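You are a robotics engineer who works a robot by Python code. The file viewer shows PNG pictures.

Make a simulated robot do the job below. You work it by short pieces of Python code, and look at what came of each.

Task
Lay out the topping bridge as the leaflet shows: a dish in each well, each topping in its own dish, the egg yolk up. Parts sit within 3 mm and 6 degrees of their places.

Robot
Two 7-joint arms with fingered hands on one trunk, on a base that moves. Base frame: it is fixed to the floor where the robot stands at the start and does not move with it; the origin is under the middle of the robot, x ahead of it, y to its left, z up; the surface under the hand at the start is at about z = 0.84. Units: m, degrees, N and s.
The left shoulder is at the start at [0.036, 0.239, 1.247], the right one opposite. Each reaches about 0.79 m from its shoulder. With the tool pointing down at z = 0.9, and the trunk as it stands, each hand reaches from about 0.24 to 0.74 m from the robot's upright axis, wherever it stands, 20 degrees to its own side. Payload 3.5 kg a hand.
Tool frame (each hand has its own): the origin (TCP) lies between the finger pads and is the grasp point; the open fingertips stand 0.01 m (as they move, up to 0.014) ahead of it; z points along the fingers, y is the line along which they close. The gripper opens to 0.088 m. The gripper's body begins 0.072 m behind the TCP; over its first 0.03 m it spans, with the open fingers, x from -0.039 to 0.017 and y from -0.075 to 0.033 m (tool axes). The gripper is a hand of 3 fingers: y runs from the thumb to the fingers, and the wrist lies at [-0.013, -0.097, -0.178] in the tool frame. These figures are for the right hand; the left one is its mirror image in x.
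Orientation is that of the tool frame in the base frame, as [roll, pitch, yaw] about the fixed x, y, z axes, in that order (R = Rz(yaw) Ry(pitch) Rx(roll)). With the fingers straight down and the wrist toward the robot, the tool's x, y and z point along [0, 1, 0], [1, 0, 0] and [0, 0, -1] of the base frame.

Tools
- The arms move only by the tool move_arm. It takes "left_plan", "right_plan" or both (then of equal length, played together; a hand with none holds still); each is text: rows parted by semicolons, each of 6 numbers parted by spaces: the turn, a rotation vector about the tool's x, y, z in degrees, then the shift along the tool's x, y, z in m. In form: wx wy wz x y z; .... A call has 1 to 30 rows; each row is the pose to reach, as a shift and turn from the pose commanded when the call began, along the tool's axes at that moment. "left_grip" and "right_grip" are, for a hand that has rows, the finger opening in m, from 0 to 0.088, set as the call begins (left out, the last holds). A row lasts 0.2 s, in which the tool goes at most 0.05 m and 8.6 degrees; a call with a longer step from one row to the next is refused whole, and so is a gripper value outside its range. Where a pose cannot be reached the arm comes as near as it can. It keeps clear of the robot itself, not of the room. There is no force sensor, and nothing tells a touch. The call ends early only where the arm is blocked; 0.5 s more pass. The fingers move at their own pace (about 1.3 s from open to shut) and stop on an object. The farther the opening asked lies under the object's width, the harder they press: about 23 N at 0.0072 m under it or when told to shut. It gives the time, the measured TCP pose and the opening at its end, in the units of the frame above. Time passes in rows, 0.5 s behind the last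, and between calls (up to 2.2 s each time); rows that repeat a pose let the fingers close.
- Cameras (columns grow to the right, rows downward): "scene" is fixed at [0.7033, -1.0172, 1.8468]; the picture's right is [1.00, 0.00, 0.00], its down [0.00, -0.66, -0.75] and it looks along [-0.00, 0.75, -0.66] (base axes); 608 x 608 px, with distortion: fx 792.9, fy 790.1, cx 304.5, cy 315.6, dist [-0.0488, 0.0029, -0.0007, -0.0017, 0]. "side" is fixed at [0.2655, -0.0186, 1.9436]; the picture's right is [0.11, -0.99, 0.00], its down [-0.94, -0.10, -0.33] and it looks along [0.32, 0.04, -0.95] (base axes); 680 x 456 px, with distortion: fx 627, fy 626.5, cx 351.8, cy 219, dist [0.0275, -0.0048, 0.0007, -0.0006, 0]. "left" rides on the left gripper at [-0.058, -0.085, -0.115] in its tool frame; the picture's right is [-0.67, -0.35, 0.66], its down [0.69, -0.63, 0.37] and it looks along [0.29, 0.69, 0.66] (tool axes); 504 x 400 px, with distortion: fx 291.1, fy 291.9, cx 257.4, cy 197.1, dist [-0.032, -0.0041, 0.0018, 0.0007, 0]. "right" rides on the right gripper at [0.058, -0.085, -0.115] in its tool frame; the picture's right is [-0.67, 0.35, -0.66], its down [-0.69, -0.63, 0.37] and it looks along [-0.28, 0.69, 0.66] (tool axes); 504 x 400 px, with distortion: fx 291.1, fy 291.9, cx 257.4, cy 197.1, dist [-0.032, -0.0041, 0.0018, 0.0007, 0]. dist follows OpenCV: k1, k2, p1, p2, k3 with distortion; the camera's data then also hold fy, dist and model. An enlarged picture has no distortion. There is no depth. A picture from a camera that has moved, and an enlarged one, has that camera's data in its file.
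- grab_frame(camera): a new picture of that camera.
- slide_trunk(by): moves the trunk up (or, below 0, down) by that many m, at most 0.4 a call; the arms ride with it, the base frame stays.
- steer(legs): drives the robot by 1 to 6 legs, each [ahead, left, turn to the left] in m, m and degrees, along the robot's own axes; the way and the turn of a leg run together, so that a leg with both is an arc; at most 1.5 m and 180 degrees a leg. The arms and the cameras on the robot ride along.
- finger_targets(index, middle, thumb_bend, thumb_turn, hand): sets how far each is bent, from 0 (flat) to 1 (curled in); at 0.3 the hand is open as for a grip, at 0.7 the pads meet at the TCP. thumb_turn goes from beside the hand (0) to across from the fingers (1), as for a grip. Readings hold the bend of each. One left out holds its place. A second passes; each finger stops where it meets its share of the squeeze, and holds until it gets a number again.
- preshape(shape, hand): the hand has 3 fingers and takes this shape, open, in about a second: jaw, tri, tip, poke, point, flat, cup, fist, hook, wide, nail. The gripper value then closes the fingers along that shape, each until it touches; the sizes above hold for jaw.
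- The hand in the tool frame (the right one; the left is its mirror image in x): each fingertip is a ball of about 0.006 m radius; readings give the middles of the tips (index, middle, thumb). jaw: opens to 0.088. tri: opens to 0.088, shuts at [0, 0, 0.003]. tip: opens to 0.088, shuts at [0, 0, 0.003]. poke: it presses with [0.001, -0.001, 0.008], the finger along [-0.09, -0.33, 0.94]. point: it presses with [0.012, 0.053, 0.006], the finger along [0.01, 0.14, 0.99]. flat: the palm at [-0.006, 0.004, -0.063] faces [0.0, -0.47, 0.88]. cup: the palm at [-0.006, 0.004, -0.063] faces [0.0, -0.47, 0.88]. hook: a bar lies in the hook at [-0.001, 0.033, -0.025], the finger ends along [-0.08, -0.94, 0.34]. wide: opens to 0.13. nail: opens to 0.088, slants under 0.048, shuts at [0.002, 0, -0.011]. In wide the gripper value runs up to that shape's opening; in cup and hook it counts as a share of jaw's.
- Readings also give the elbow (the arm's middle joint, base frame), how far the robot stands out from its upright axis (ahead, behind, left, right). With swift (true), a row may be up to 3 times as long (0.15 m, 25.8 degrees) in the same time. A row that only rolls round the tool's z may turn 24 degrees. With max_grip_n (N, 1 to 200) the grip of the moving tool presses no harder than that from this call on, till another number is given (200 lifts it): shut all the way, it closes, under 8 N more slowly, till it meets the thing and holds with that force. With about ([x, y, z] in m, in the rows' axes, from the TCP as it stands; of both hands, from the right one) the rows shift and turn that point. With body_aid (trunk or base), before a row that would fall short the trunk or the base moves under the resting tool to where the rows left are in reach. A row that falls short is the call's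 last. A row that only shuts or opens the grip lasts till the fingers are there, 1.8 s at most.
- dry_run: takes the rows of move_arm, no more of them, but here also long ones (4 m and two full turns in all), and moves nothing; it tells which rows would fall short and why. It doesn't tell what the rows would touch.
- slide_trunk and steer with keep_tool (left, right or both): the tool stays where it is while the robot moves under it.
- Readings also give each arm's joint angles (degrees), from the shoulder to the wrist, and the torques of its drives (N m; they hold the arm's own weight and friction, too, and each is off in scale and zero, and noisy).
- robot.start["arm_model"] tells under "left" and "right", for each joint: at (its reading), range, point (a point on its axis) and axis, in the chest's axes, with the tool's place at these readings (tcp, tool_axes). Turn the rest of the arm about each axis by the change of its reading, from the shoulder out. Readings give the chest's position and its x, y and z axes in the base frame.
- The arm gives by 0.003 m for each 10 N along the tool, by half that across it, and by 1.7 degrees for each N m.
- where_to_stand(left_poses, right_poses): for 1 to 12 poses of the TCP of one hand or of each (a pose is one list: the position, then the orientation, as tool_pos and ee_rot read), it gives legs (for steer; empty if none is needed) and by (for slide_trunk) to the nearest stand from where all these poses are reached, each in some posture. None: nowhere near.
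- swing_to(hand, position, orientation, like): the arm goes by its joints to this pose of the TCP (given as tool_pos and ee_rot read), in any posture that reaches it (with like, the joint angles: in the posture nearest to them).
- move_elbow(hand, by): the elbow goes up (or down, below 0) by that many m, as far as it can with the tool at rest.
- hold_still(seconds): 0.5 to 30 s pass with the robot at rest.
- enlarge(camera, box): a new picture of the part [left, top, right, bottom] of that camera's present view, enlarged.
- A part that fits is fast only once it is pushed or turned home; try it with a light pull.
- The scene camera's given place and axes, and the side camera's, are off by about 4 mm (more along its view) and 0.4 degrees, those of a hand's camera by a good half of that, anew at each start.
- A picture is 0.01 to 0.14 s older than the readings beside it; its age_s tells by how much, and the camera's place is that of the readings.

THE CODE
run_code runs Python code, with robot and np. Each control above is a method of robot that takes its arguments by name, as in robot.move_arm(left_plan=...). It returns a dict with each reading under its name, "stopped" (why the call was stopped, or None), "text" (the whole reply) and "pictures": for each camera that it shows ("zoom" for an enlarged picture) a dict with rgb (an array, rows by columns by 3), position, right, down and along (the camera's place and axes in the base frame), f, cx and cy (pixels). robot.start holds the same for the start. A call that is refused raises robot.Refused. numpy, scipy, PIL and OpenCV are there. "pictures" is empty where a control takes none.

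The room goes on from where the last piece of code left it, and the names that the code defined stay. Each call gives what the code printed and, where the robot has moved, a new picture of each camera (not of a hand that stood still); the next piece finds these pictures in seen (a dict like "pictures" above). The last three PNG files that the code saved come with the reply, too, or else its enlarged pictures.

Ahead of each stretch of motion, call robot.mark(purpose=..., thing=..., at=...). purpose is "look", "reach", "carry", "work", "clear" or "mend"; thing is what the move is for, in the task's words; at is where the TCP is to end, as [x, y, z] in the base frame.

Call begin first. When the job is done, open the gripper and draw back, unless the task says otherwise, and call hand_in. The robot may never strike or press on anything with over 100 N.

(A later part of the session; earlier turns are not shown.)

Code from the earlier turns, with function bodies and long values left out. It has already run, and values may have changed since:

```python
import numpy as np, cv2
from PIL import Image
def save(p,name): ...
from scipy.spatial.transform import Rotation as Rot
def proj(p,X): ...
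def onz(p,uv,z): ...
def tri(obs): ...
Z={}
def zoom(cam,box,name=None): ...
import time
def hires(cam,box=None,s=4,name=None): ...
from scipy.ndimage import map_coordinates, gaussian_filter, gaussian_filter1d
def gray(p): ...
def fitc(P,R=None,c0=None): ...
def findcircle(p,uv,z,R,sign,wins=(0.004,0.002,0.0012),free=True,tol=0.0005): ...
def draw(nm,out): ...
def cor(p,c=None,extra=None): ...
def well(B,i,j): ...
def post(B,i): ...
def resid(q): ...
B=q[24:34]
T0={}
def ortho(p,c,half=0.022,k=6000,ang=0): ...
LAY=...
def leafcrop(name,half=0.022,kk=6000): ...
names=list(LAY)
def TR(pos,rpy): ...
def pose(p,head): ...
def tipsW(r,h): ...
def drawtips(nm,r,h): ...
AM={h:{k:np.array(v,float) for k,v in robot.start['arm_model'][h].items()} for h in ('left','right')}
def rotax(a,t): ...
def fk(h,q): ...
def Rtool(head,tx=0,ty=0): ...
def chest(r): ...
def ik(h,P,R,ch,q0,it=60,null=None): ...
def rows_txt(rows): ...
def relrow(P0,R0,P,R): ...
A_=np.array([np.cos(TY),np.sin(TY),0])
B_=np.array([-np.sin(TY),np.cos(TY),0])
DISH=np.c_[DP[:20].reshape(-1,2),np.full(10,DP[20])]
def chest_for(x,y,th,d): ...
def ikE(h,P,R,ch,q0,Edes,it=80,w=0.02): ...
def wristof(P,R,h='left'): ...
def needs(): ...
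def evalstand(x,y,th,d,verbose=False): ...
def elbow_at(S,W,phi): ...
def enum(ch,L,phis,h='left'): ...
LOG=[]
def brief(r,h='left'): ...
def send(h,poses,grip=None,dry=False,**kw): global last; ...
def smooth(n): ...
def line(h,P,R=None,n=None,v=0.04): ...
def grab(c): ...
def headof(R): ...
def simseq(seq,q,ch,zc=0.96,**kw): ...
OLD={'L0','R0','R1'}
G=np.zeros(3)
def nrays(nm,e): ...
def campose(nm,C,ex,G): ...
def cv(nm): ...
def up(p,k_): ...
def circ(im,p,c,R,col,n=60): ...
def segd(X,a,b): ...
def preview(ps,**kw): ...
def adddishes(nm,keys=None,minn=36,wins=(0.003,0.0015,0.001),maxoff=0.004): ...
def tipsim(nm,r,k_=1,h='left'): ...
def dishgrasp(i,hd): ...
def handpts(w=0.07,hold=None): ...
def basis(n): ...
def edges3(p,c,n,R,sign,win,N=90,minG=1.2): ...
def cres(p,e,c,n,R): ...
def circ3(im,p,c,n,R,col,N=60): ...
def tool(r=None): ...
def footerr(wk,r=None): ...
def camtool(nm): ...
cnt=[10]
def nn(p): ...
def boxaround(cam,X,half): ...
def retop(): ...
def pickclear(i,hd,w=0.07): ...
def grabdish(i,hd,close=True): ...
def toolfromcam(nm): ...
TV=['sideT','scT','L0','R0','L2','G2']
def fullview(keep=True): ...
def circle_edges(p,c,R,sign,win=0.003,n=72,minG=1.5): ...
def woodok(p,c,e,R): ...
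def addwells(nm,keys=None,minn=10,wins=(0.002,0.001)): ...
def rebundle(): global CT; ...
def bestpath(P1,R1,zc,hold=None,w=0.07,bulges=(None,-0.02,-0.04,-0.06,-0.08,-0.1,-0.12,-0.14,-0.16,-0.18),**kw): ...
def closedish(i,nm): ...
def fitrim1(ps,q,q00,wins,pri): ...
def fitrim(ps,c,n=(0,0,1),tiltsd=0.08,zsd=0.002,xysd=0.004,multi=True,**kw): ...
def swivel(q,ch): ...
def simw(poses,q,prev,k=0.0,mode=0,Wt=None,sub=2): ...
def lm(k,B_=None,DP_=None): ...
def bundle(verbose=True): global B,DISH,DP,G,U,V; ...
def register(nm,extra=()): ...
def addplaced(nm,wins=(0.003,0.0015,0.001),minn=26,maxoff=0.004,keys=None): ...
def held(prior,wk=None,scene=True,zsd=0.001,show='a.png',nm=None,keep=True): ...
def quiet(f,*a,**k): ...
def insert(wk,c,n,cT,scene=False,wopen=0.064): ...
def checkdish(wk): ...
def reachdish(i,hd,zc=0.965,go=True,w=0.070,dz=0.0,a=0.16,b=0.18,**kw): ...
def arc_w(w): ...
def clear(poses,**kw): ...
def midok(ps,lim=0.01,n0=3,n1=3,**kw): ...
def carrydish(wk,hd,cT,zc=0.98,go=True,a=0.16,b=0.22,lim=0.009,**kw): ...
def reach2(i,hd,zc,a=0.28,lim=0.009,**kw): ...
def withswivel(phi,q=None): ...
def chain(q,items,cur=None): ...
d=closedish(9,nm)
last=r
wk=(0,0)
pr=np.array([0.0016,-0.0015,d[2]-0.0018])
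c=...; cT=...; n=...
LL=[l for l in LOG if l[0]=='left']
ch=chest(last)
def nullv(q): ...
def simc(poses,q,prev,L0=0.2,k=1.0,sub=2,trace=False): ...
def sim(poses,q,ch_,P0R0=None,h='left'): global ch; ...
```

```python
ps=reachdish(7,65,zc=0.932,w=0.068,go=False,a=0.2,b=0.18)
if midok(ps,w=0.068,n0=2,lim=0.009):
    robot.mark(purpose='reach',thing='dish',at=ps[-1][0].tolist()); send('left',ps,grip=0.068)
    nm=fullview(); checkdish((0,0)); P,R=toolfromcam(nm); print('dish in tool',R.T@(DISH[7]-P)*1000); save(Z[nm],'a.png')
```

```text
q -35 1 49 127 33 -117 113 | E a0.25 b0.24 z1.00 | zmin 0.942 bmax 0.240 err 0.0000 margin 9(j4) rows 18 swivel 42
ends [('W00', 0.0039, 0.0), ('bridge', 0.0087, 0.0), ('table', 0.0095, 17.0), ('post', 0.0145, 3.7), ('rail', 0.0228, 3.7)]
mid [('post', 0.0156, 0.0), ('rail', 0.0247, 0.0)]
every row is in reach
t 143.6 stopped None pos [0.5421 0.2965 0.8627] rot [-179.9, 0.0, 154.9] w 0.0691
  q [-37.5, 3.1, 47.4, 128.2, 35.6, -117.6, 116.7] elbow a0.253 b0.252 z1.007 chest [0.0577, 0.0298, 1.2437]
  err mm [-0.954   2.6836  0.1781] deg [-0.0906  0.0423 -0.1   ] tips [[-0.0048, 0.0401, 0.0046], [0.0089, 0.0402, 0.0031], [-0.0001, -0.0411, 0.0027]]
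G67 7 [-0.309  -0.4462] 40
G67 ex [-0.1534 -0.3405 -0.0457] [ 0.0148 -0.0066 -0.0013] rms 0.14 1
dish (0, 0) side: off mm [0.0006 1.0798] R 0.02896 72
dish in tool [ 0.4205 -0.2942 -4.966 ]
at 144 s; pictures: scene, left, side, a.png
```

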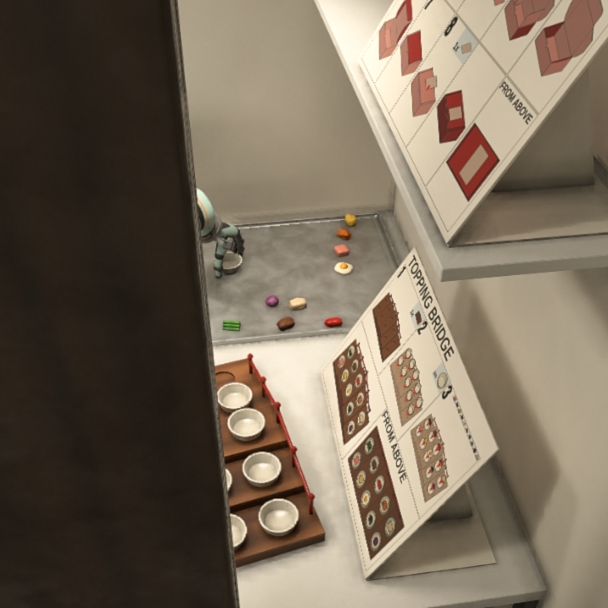

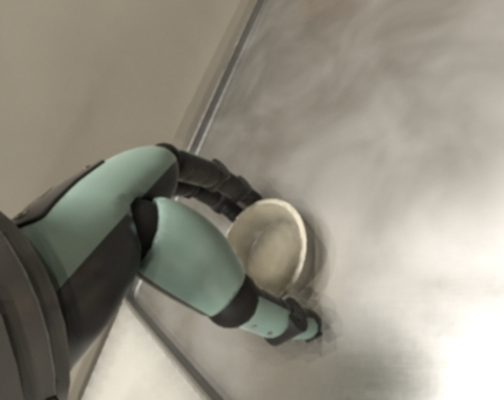

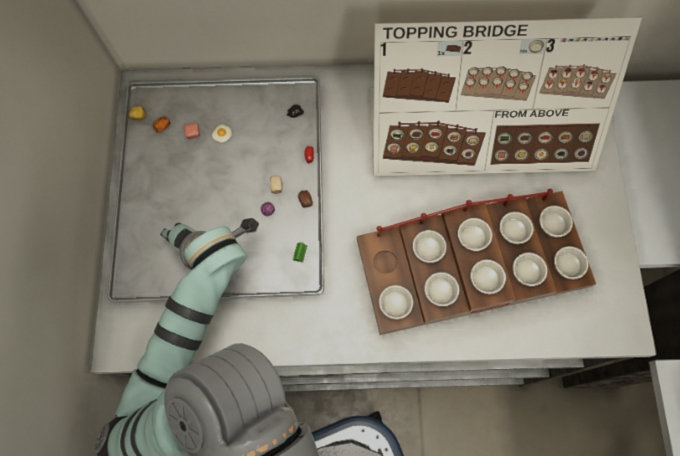

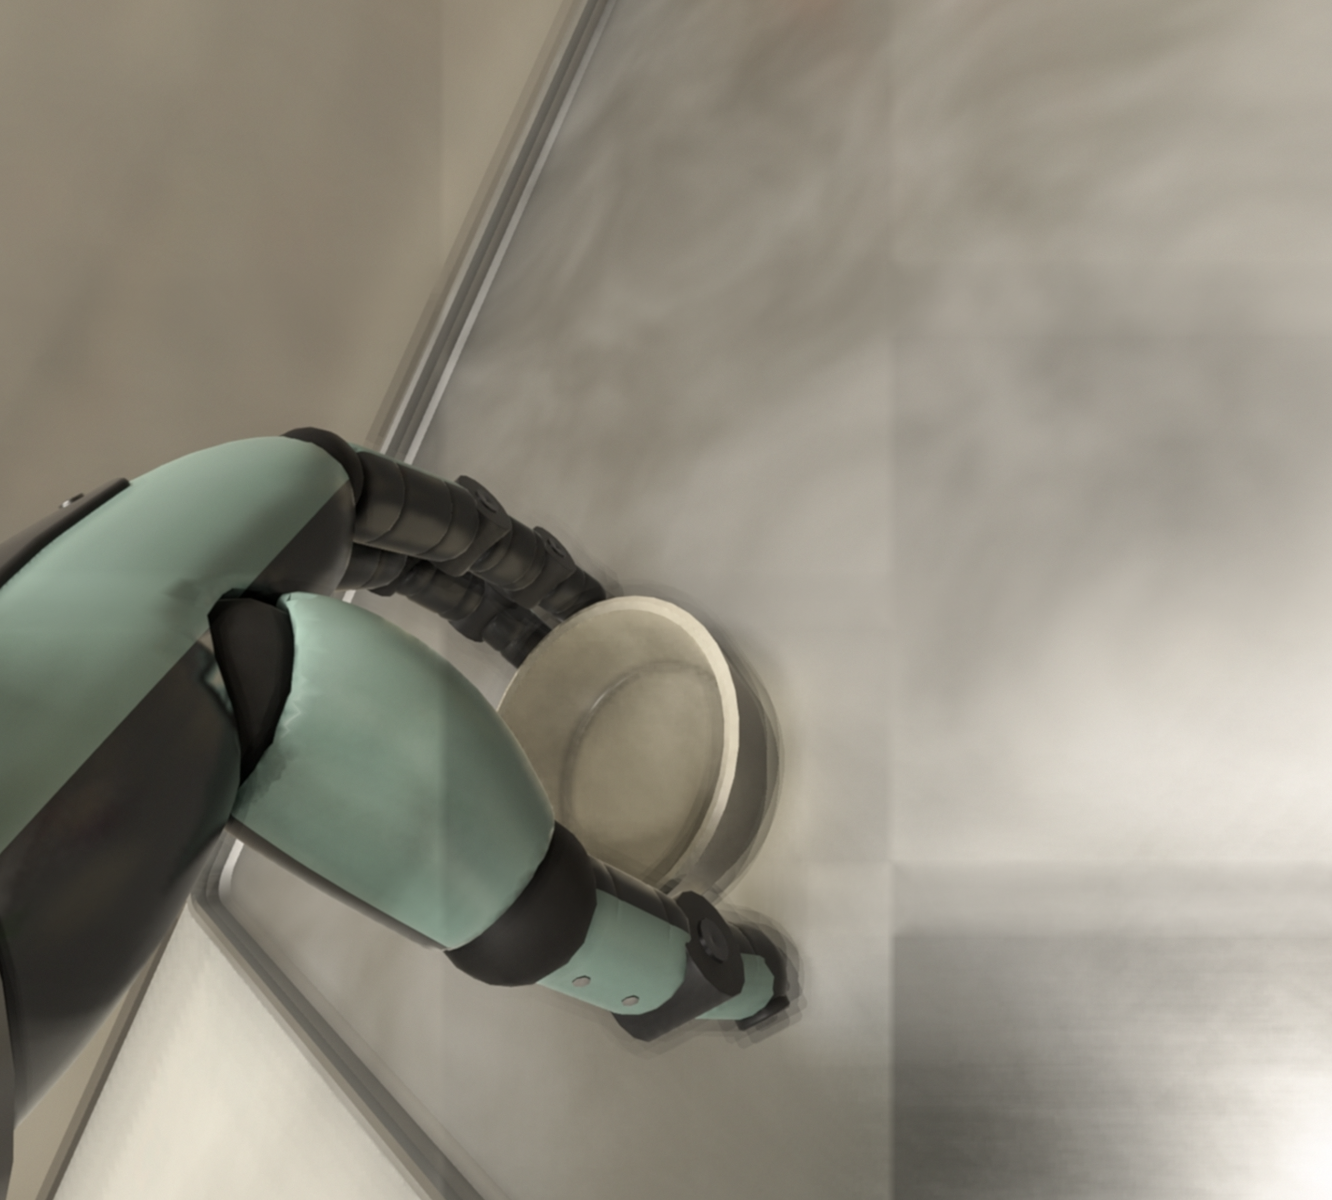

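```python
d=closedish(7,nm)
pr=np.array([0.0013,0.0003,d[2]-0.0014]); wk=(0,1)
if carrydish(wk,54,pr,zc=0.945,b=0.27,lim=0.008): c,n,cT=quiet(held,pr,wk,scene=False,zsd=0.0007)
```

```text
dish in tool mm [ 0.4205 -0.2942 -4.966 ]
t 145.1 stopped None pos [0.5423 0.2964 0.8628] rot [-179.9, 0.1, 154.9] w 0.0462
  q [-37.5, 3.1, 47.4, 128.2, 35.7, -117.6, 116.7] elbow a0.255 b0.253 z1.005 chest [0.0578, 0.0298, 1.2437]
  err mm [-0.754   2.5836  0.2781] deg [-0.1329 -0.0483 -0.1001] tips [[-0.0055, 0.0291, 0.0031], [0.0094, 0.0279, 0.0025], [-0.0016, -0.0304, 0.0026]]
q 7 -4 19 116 19 -156 142 | E a0.30 b0.02 z0.94 | zmin 0.945 bmax 0.252 err 0.0011 margin 2(j6) rows 18 swivel -6
path [('bridge', 0.0001, 17.0), ('post', 0.0065, 17.0), ('rail', 0.0115, 16.3), ('W00', 0.0209, 17.0), ('W11', 0.021, 17.0)]
mid [('post', 0.0145, 10.3), ('rail', 0.0217, 10.7), ('W11', 0.0243, 11.0), ('bridge', 0.0291, 11.0)]
seated+open [('bridge', 0.0026, 0.0), ('post', 0.0057, 0.0), ('rail', 0.0091, 0.0), ('W00', 0.0139, 0.0)]
every row is in reach
t 149.1 stopped None pos [ 0.5595 -0.0437  0.8817] rot [179.8, 0.3, 144.0] w 0.0452
  q [5.8, -2.6, 17.8, 118.1, 25.7, -161.4, 148.4] elbow a0.308 b0.026 z0.944 chest [0.0568, 0.0276, 1.2431]
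  err mm [-1.1454  0.0012  0.5629] deg [-0.0145 -0.3603  0.0005] tips [[-0.0057, 0.0268, 0.0027], [0.0087, 0.0274, 0.003], [0.0, -0.0304, 0.0036]]
H69 ex [-0.0462  0.3705 -0.6917] [-0.0065  0.0096  0.0002] rms 0.26 1
H69 ex [-0.0857  0.3513 -1.1178] [-0.0309  0.0709 -0.0502] rms 0.29 2
held: tool mm [ 1.6107 -1.2517 -6.5184] tilt [0.1822 1.3879] [70]
foot err mm [ 0.2946 -1.7414  4.9047] rim over seat 8.997699920902463
at 149 s; pictures: scene, left, side, a.png
```

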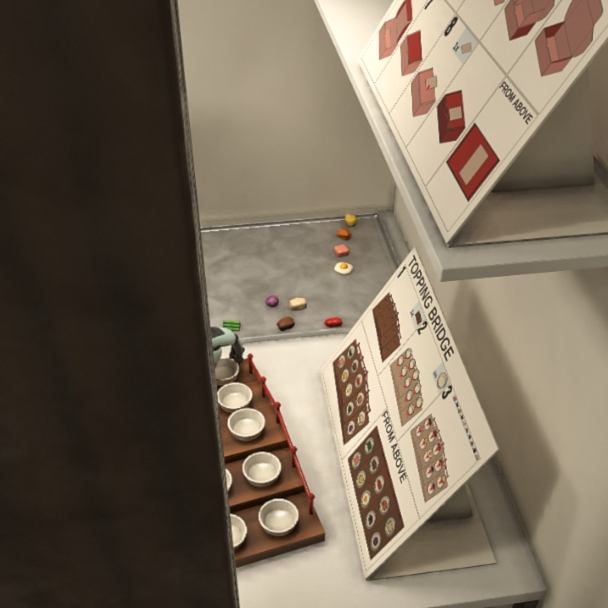

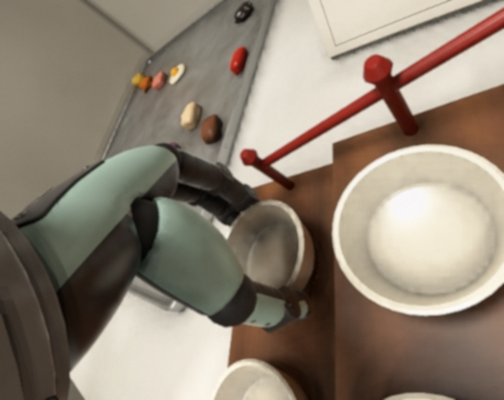

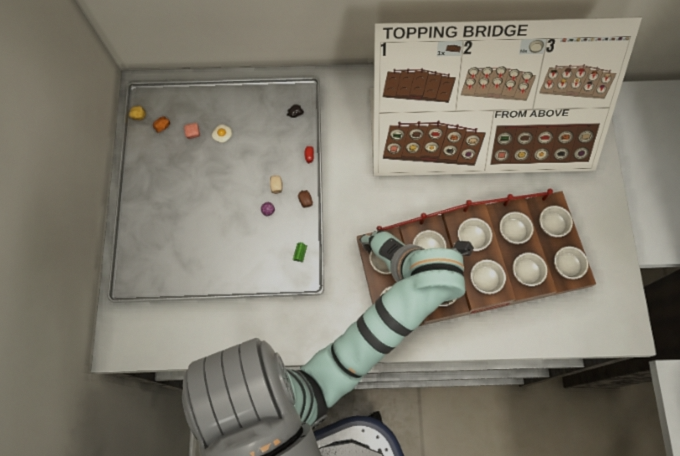

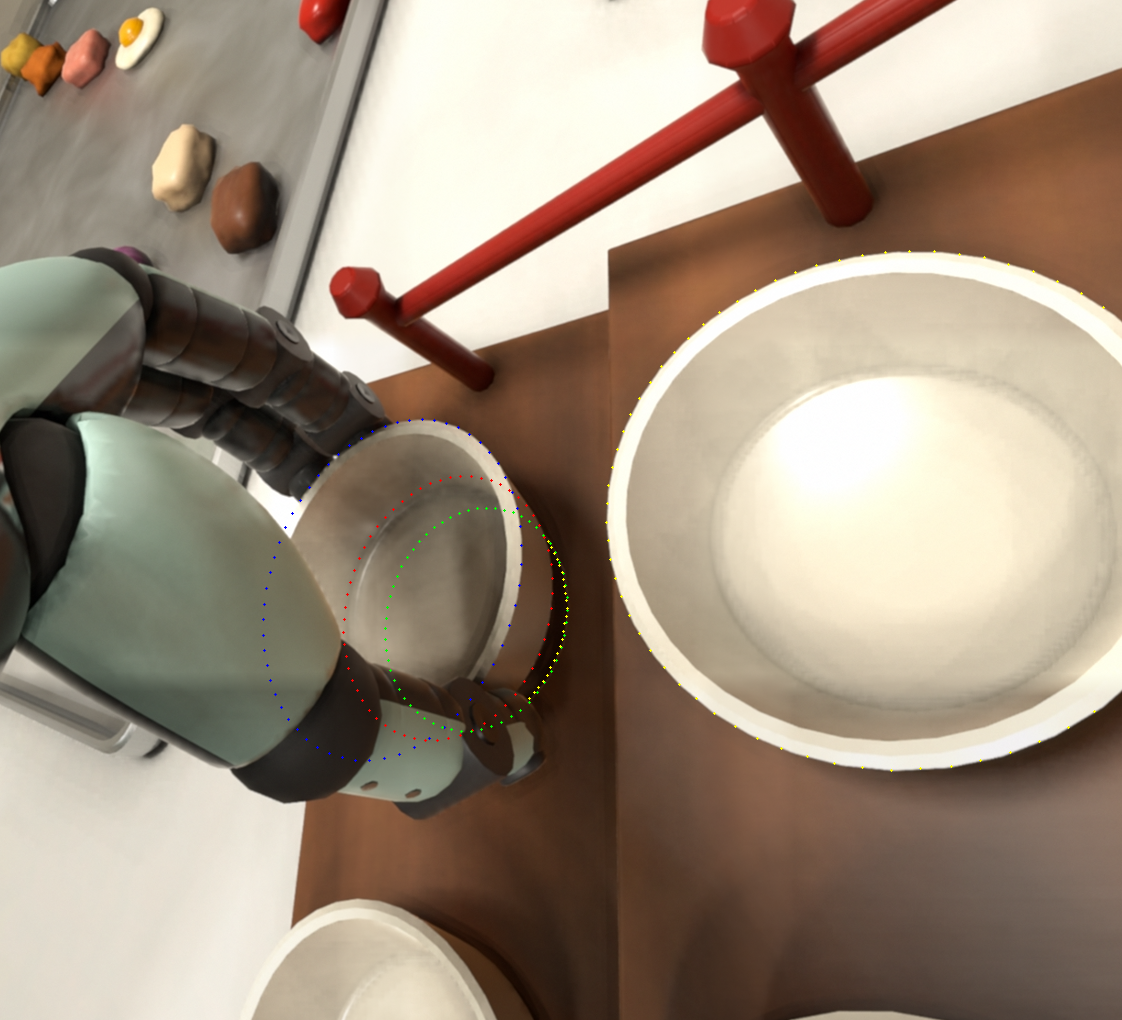

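```python
Hlast='H%d'%cnt[0]
ok=insert(wk,c,n,cT,scene=True,wopen=0.064)
TV+=['H50',Hlast,'H64']
print(TV)
t0=time.time(); bundle(); print(time.time()-t0); print(T0)
```

```text
t 150.3 stopped None pos [ 0.5596 -0.0422  0.8727] rot [179.9, 0.3, 144.0] w 0.0446
  q [4.5, -1.6, 16.9, 117.1, 25.9, -159.5, 148.9] elbow a0.312 b0.032 z0.942 chest [0.0567, 0.0276, 1.2435]
  err mm [-0.7125 -0.148   1.1606] deg [-0.0954 -0.3015  0.0003] tips [[-0.0043, 0.0266, 0.0028], [0.0087, 0.0274, 0.003], [-0.001, -0.0312, 0.0035]]
H70 ex [ 0.0487  0.8866 -0.4745] [-0.0192  0.0076  0.009 ] rms 0.23 1
H70 ex [-0.0558  0.8503 -0.6993] [-0.0349 -0.1285  0.0765] rms 0.64 2
held: tool mm [ 2.589   0.7723 -5.6581] tilt [-0.628   0.6266] [143]
foot err mm [ 1.0674  2.1182 -4.5305] rim over seat -0.43327772779491736
seated True
t 151.5 stopped None pos [ 0.5596 -0.042   0.8727] rot [179.9, 0.3, 144.0] w 0.0649
  q [4.5, -1.6, 16.9, 117.1, 25.9, -159.5, 148.9] elbow a0.312 b0.032 z0.942 chest [0.0568, 0.0277, 1.2435]
  err mm [-0.7125  0.052   1.1606] deg [-0.0954 -0.3015  0.0003] tips [[-0.005, 0.037, 0.0032], [0.0084, 0.0373, 0.0041], [0.0004, -0.0395, 0.0033]]
H72 ex [ 0.0866  0.8964 -0.5391] [-0.0192  0.0093  0.0088] rms 0.24 1
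H72 ex [ 0.0386  0.8794 -0.4401] [ 0.053  -0.1051  0.1217] rms 0.65 2
held: tool mm [ 2.4162  0.4411 -5.7498] tilt [-0.0239 -0.7919] [138]
foot err mm [ 0.8031  2.6973 -4.6218] rim over seat -0.5240915685497394
['sideT', 'scT', 'L0', 'R0', 'L2', 'G2', 'G12', 'G20', 'G26', 'G31', 'G40', 'G48', 'G56', 'G61', 'G67', 'H50', 'H69', 'H64']
left [ 1.1819 -0.1617 -2.2466] [ 0.0696  0.3705 -0.0108] sd [0.8797 0.521  0.9107] 
B [ 0.5734 -0.2024  0.3405  0.0779  0.0779  0.86    0.018 ] sd [0.2252 0.2253 1.3427] rim 0.8676140264428037 rms 0.2783897013142939
{'G12': [0.3, -0.6, 0.4], 'G20': [-0.7, -0.4, 1.0], 'G26': [-0.4, 0.4, 0.2], 'G31': [-0.9, -0.7, 0.2], 'G40': [1.2, 0.7, -0.4], 'G48': [-0.5, 0.1, 0.2], 'G56': [-0.2, 0.1, -0.5], 'G61': [-0.2, 0.4, -0.3], 'G67': [-0.4, -0.8, 0.3], 'H1': [0.5, 1.1, -0.2], 'H16': [0.6, -0.8, -0.5], 'H2': [-0.1, 0.3, 0.0], 'H23': [0.7, 0.3, 1.1], 'H28': [-0.4, 0.1, -0.2], 'H3': [-0.1, 0.1, 0.3], 'H33': [1.2, 0.0, -0.3], 'H4': [0.2, -0.0, 0.6], 'H42': [-1.0, -0.3, 0.1], 'H50': [1.3, 0.1, 0.1], 'H58': [-0.4, -1.0, -0.9], 'H64': [-0.3, -0.0, -1.4], 'H69': [-0.4, 0.1, -0.4], 'L0': [0.5, 0.2, 0.7], 'L1': [-0.9, -0.3, -0.1], 'L2': [0.3, 0.8, -0.1], 'R0': [0.4, 0.4, 0.3], 'R1': [-0.4, -0.3, -0.4]}
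15.920158386230469
{'yellow': array([0.8026, 0.4634, 0.8536]), 'orange': array([0.7855, 0.4141, 0.85  ]), 'ham': array([0.7787, 0.3526, 0.8508]), 'egg': array([0.781 , 0.2953, 0.8471]), 'black': array([0.8451, 0.1614, 0.8479]), 'red': array([0.7545, 0.1216, 0.8503]), 'tofu': array([0.6869, 0.1746, 0.8512]), 'brown': array([0.6642, 0.1163, 0.8507]), 'purple': array([0.6362, 0.1823, 0.8518]), 'green': array([0.5614, 0.1117, 0.8501])}
at 152 s; pictures: scene, left, side, a.png
```

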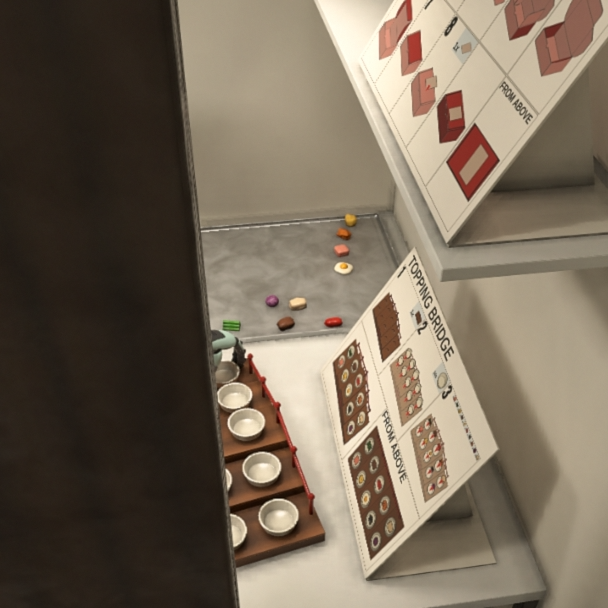

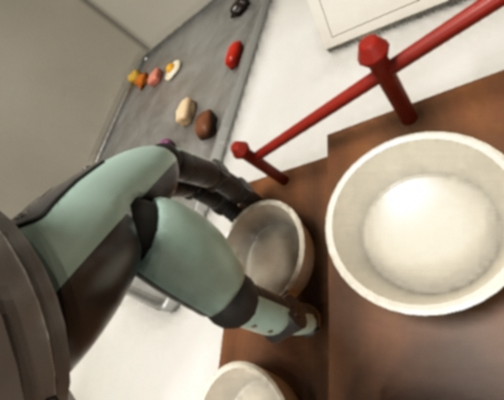

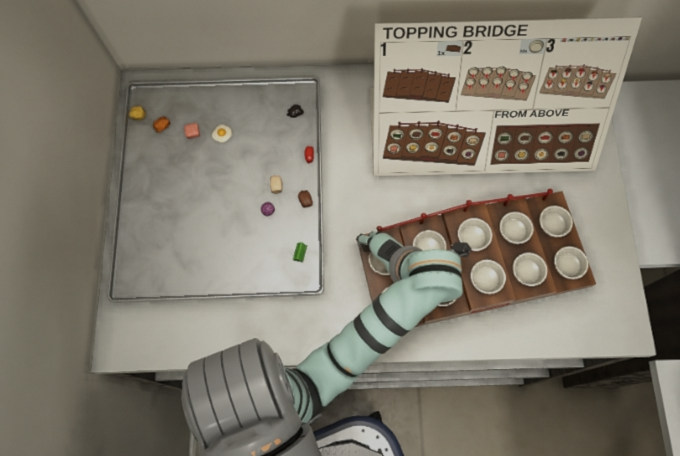

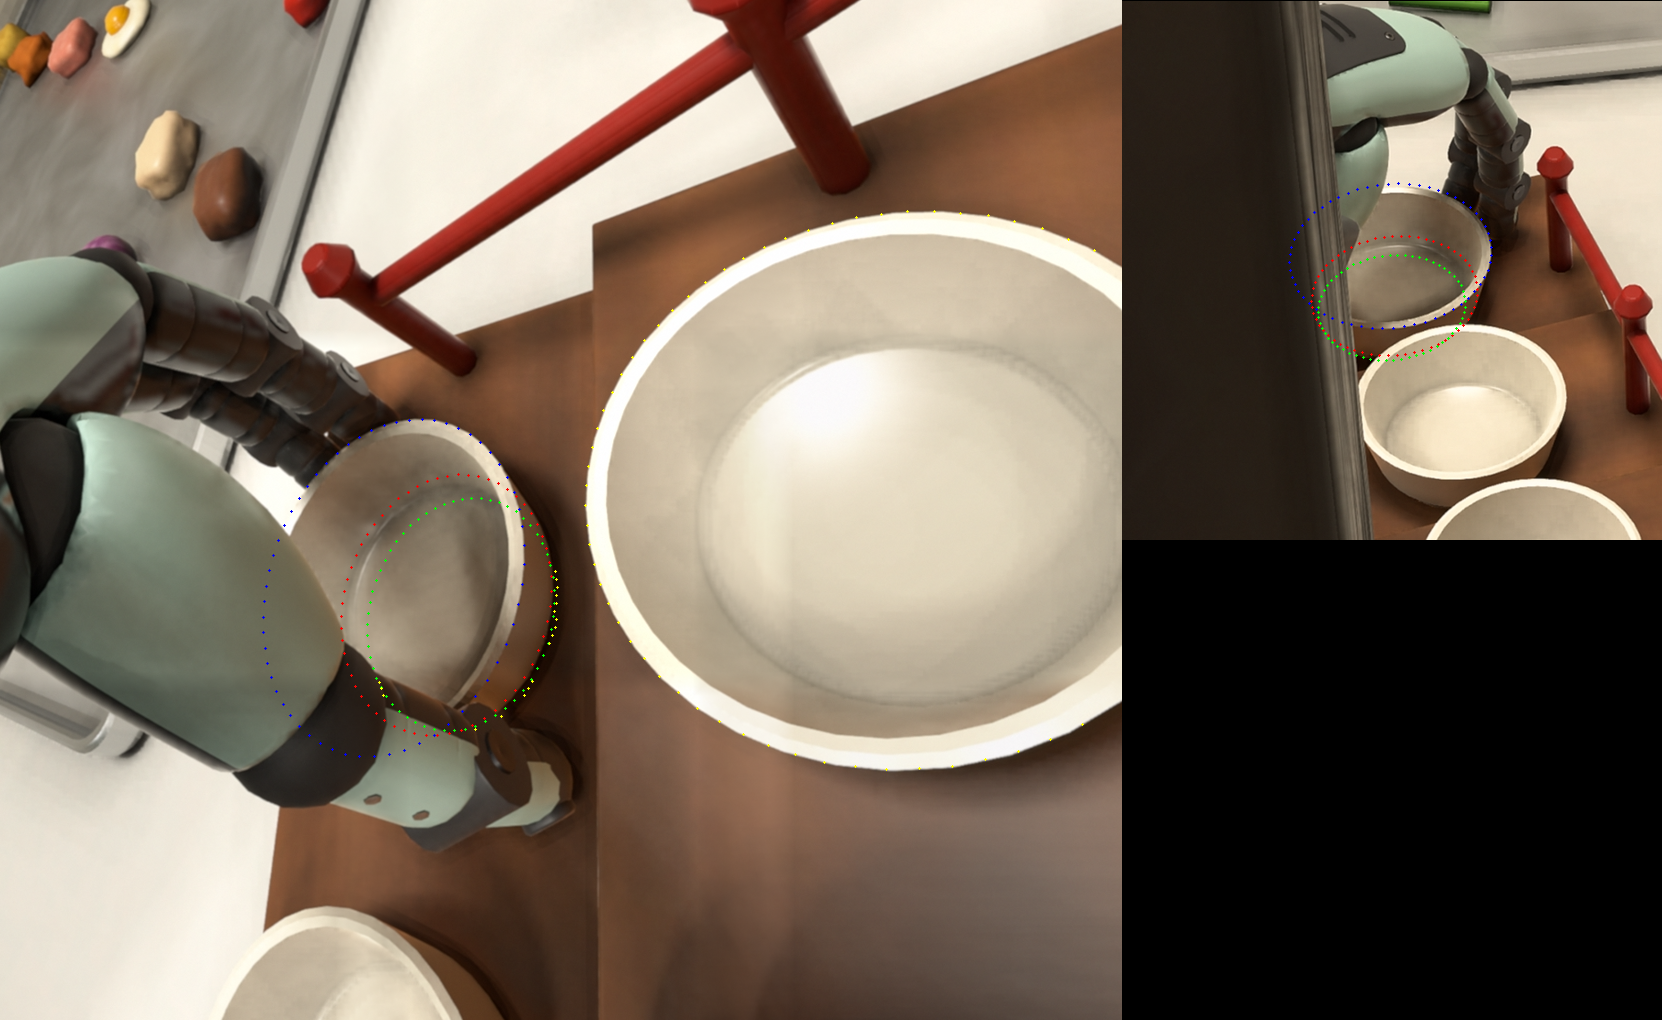

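```python
hires('side',[120,95,325,272],6,'sideT2'); hires('scene',[215,208,365,335],6,'scT2')
TV2=['sideT2','scT2','L0','R0','L2','G12','G20','G26','G31','G40','G48','G56','H50','H69','H64']
def cvw(nm):
    p=cv(nm)
    if nm in OLD:
        Rz=rotax(np.array([0,0,1.]),G[2]); p=dict(p); p['position']=Rz@p['position']+[G[0],G[1],0]
        for k in('right','down','along'): p[k]=Rz@p[k]
    return p
def vcam(p,X,half=0.027,n=220):
    """virtual camera at the same place, aimed at X, upright"""
    o=p['position']; al=X-o; d=np.linalg.norm(al); al=al/d; rt=np.cross(al,[0,0,1.]); rt/=np.linalg.norm(rt); dn=np.cross(al,rt)
    q={'position':o,'right':rt,'down':dn,'along':al,'f':n/2/half*d,'cx':n/2,'cy':n/2}
    yy,xx=np.mgrid[:n,:n]; v=al+np.outer((xx.ravel()-n/2)/q['f'],rt)+np.outer((yy.ravel()-n/2)/q['f'],dn)
    if (al@p['along'])<0.3: return None
    uv=proj(p,o+v).astype(np.float32).reshape(n,n,2); H,W=p['rgb'].shape[:2]
    q['valid']=(uv[...,0]>2)&(uv[...,1]>2)&(uv[...,0]<W-3)&(uv[...,1]<H-3)
    q['rgb']=cv2.remap(p['rgb'],uv[...,0],uv[...,1],cv2.INTER_CUBIC); return q
def segm(q,rin=0.006,rout=0.0225,half=0.027):
    n=q['rgb'].shape[0]; yy,xx=np.mgrid[:n,:n]; rr=np.hypot(xx-n/2,yy-n/2)*2*half/n
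    m=np.full((n,n),cv2.GC_PR_BGD,np.uint8); m[rr<0.011]=cv2.GC_PR_FGD; m[rr<rin]=cv2.GC_FGD; m[rr>rout]=cv2.GC_BGD; m[~q['valid']]=cv2.GC_BGD
    cv2.grabCut(np.ascontiguousarray(q['rgb']),m,None,np.zeros((1,65)),np.zeros((1,65)),5,cv2.GC_INIT_WITH_MASK)
    m=((m==1)|(m==3)).astype(np.uint8); k,l=cv2.connectedComponents(m); m=(l==l[n//2,n//2]).astype(np.uint8)
    from scipy.ndimage import binary_fill_holes
    return binary_fill_holes(m).astype(np.uint8)
CR={}
for k in LAY:
    CR[k]={}
    for v in TV2:
        q=vcam(cvw(v),T0[k])
        if q is None or not q['valid'][110,110] or q['valid'].mean()<0.6: continue
        q['mask']=segm(q); CR[k][v]=q
def sheet(keys,out):
    rows=[]
    for k in keys:
        ims=[]
        for v,q in CR[k].items():
            im=q['rgb'].copy(); cs,_=cv2.findContours(q['mask'],cv2.RETR_EXTERNAL,cv2.CHAIN_APPROX_NONE); cv2.drawContours(im,cs,-1,(0,255,255),1)
            im=cv2.resize(im,(160,160),interpolation=cv2.INTER_AREA); cv2.putText(im,v,(2,12),0,0.45,(255,255,0),1); ims.append(im)
        ims+=[np.zeros((160,160,3),np.uint8)]*(13-len(ims)); rows.append(np.hstack(ims[:13]))
    Image.fromarray(np.vstack(rows)).save(out)
sheet(names[:5],'a.png'); sheet(names[5:],'b.png')
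```

```text
at 152 s; pictures: none, as the robot has not moved
```

View /workdir/runs/start0/a.png

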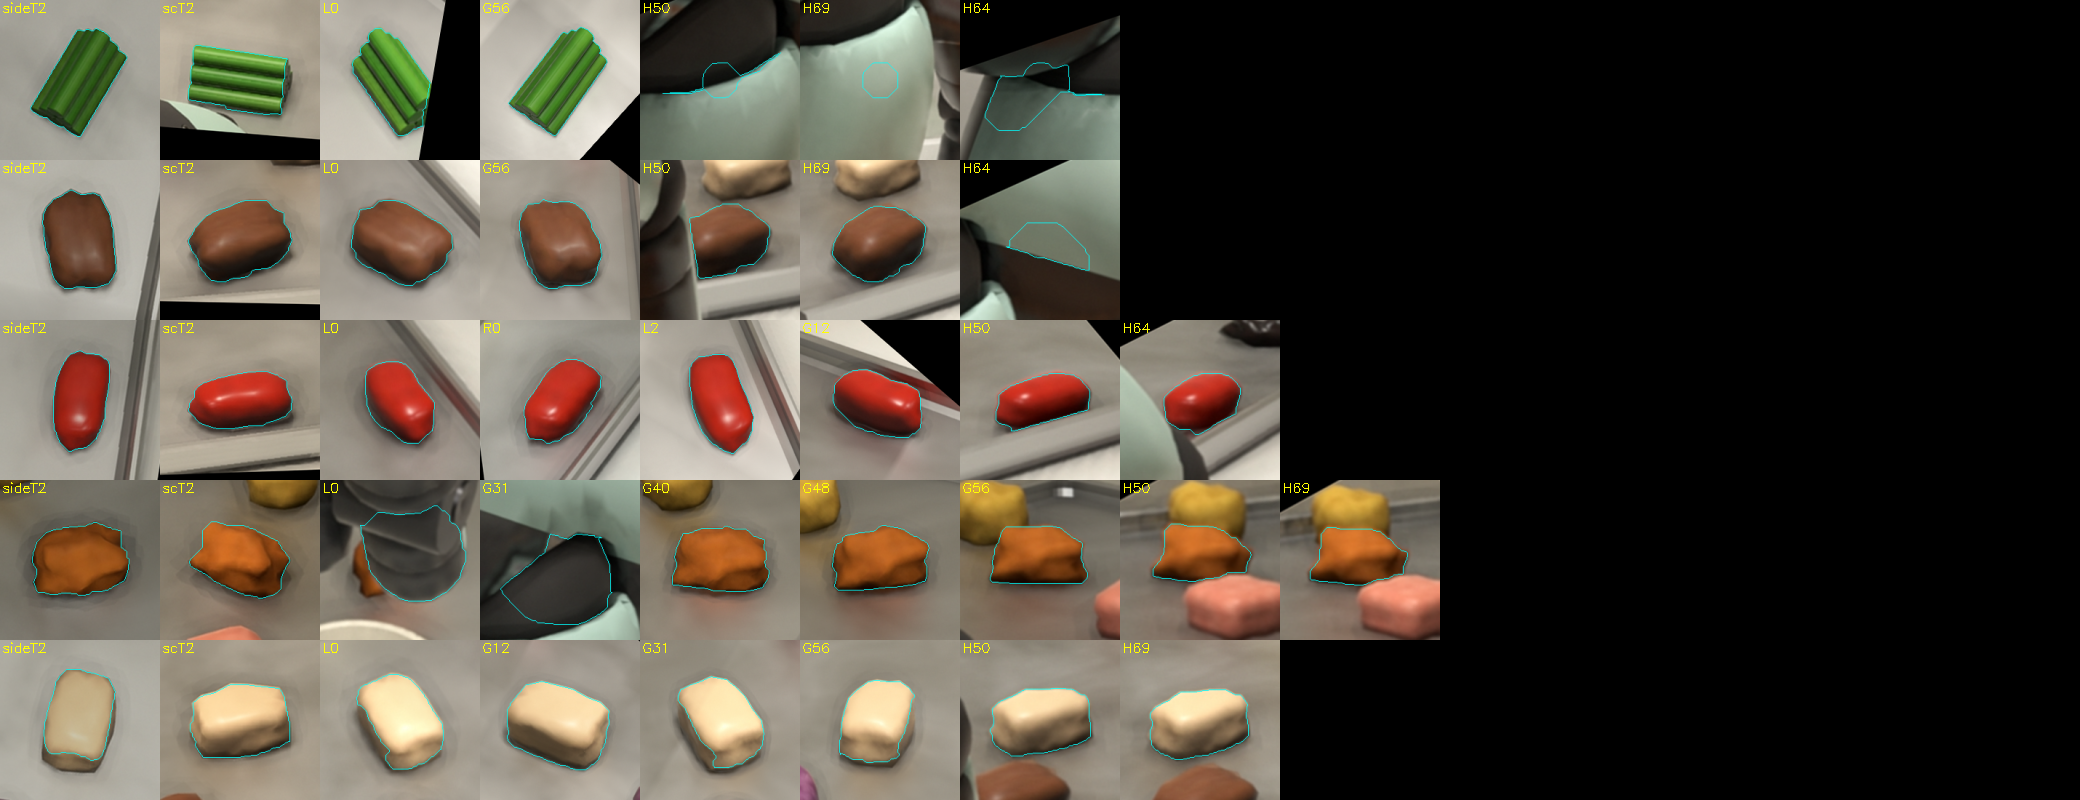

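View /workdir/runs/start0/b.png

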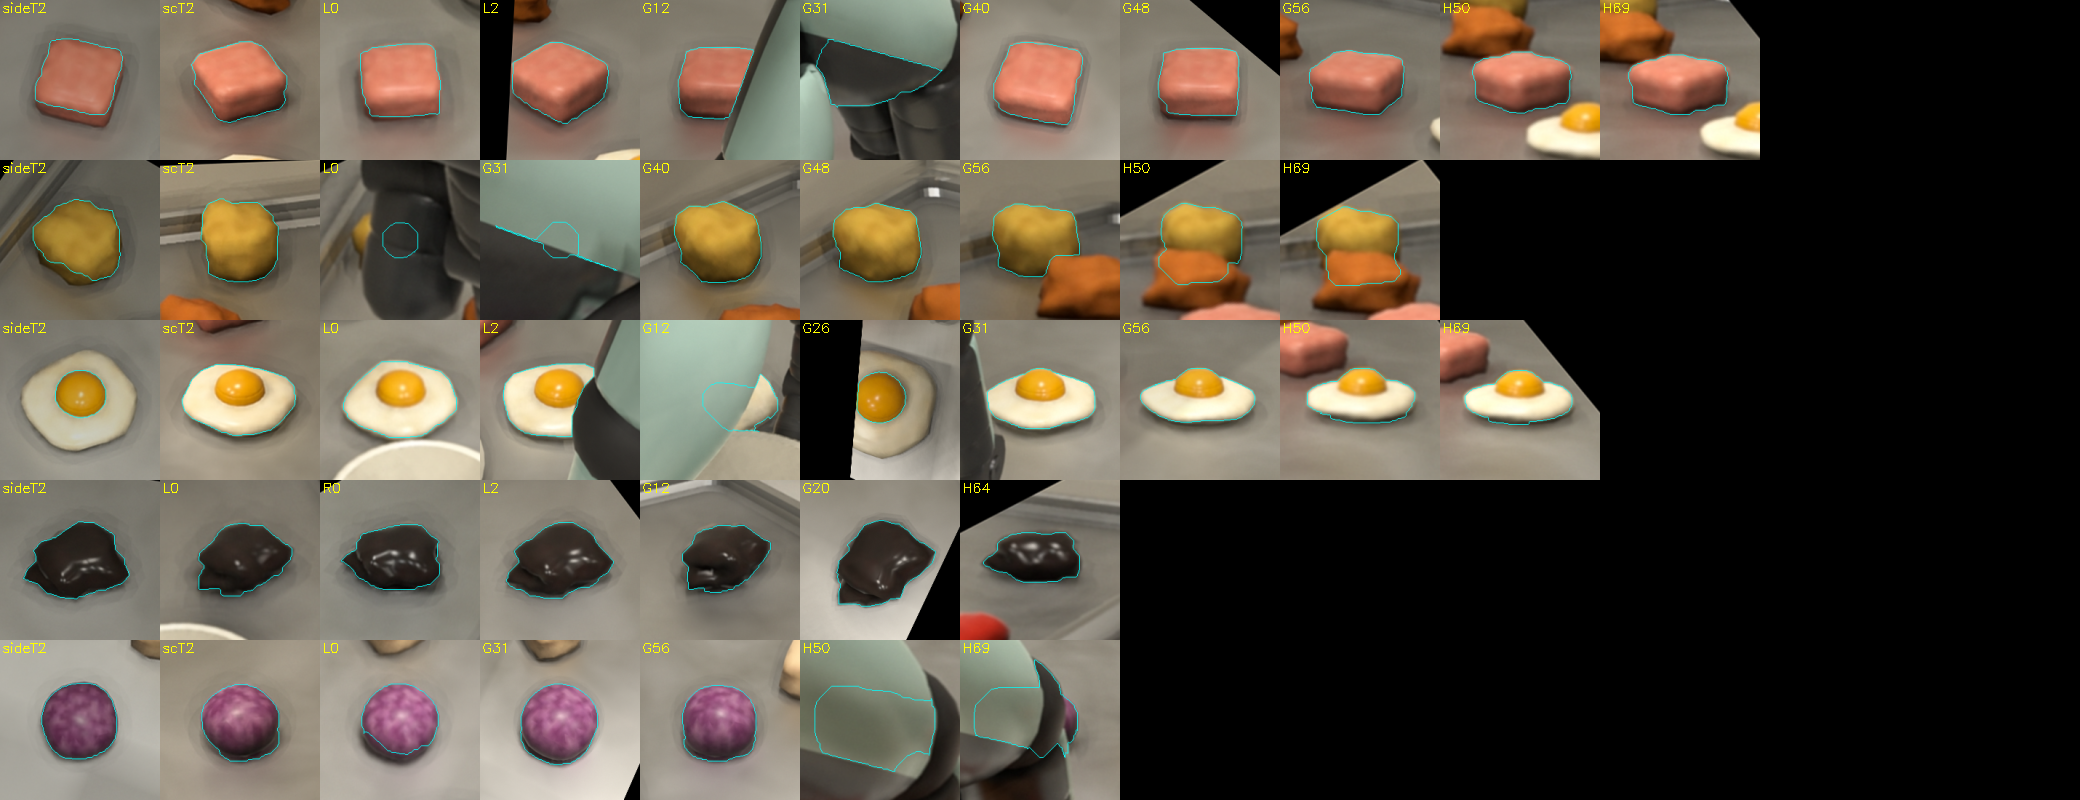

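```python
from scipy.ndimage import binary_fill_holes, distance_transform_edt
GOOD={'green':['sideT2','scT2','L0','G56'],'brown':['sideT2','scT2','L0','G56','H69'],'red':['sideT2','scT2','L0','R0','L2','G12'],
'orange':['sideT2','scT2','G40','G48','G56'],'tofu':['sideT2','scT2','L0','G12','G31','G56','H50','H69'],'ham':['sideT2','scT2','L0','L2','G40','G48','G56','H50'],
'yellow':['sideT2','scT2','G40','G48'],'egg':['sideT2','scT2','L0','G56','H69'],'black':['sideT2','L0','R0','L2','G12','G20','H64'],'purple':['sideT2','scT2','L0','G31','G56']}
def chroma(im):
    f=gaussian_filter(im.astype(np.float32),(0.7,0.7,0))+6; l=np.log(f); return np.stack([l[...,0]-l[...,1],l[...,1]-l[...,2]],-1),f.mean(2)
def segc(q,k,half=0.027):
    n=q['rgb'].shape[0]; yy,xx=np.mgrid[:n,:n]; rr=np.hypot(xx-n/2,yy-n/2)*2*half/n
    c,Lm=chroma(q['rgb']); ring=(rr>0.021)&(rr<0.026)&q['valid']; bg=np.median(c[ring],0); Lb=np.median(Lm[ring])
    core=(rr<0.008) if k!='egg' else (rr>0.0125)&(rr<0.015)&(abs(yy-n/2-8)<14)
    fg=np.median(c[core],0); d=fg-bg; t=((c-bg)@d)/(d@d); off=np.abs((c-bg)@np.array([-d[1],d[0]]))/(d@d)
    if k=='black': m=Lm<0.52*Lb
    elif k=='egg': m=(Lm>1.1*Lb)|(t>0.62)
    elif k=='tofu': m=(t>0.5)
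    else: m=(t>0.36)&(off<0.6)
    m=(m&q['valid']&(rr<0.024))|(rr<0.005); m=cv2.morphologyEx(m.astype(np.uint8),cv2.MORPH_OPEN,np.ones((3,3),np.uint8))
    _,l=cv2.connectedComponents(m); m=binary_fill_holes(l==l[n//2,n//2])
    return m.astype(np.uint8)
for k in LAY:
    CR[k]={v:CR[k][v] for v in GOOD[k]}
    for v,q in CR[k].items(): q['mask']=segc(q,k)
def sheet(keys,out,N=8):
    rows=[]
    for k in keys:
        ims=[]
        for v,q in CR[k].items():
            im=q['rgb'].copy(); cs,_=cv2.findContours(q['mask'],cv2.RETR_EXTERNAL,cv2.CHAIN_APPROX_NONE); cv2.drawContours(im,cs,-1,(0,255,255),1); cv2.putText(im,v,(2,12),0,0.45,(255,255,0),1); ims.append(im)
        ims+=[np.zeros((220,220,3),np.uint8)]*(N-len(ims)); rows.append(np.hstack(ims[:N]))
    Image.fromarray(np.vstack(rows)).save(out)
sheet(names[:5],'a.png'); sheet(names[5:],'b.png')
```

```text
at 152 s; pictures: a.png, b.png
```

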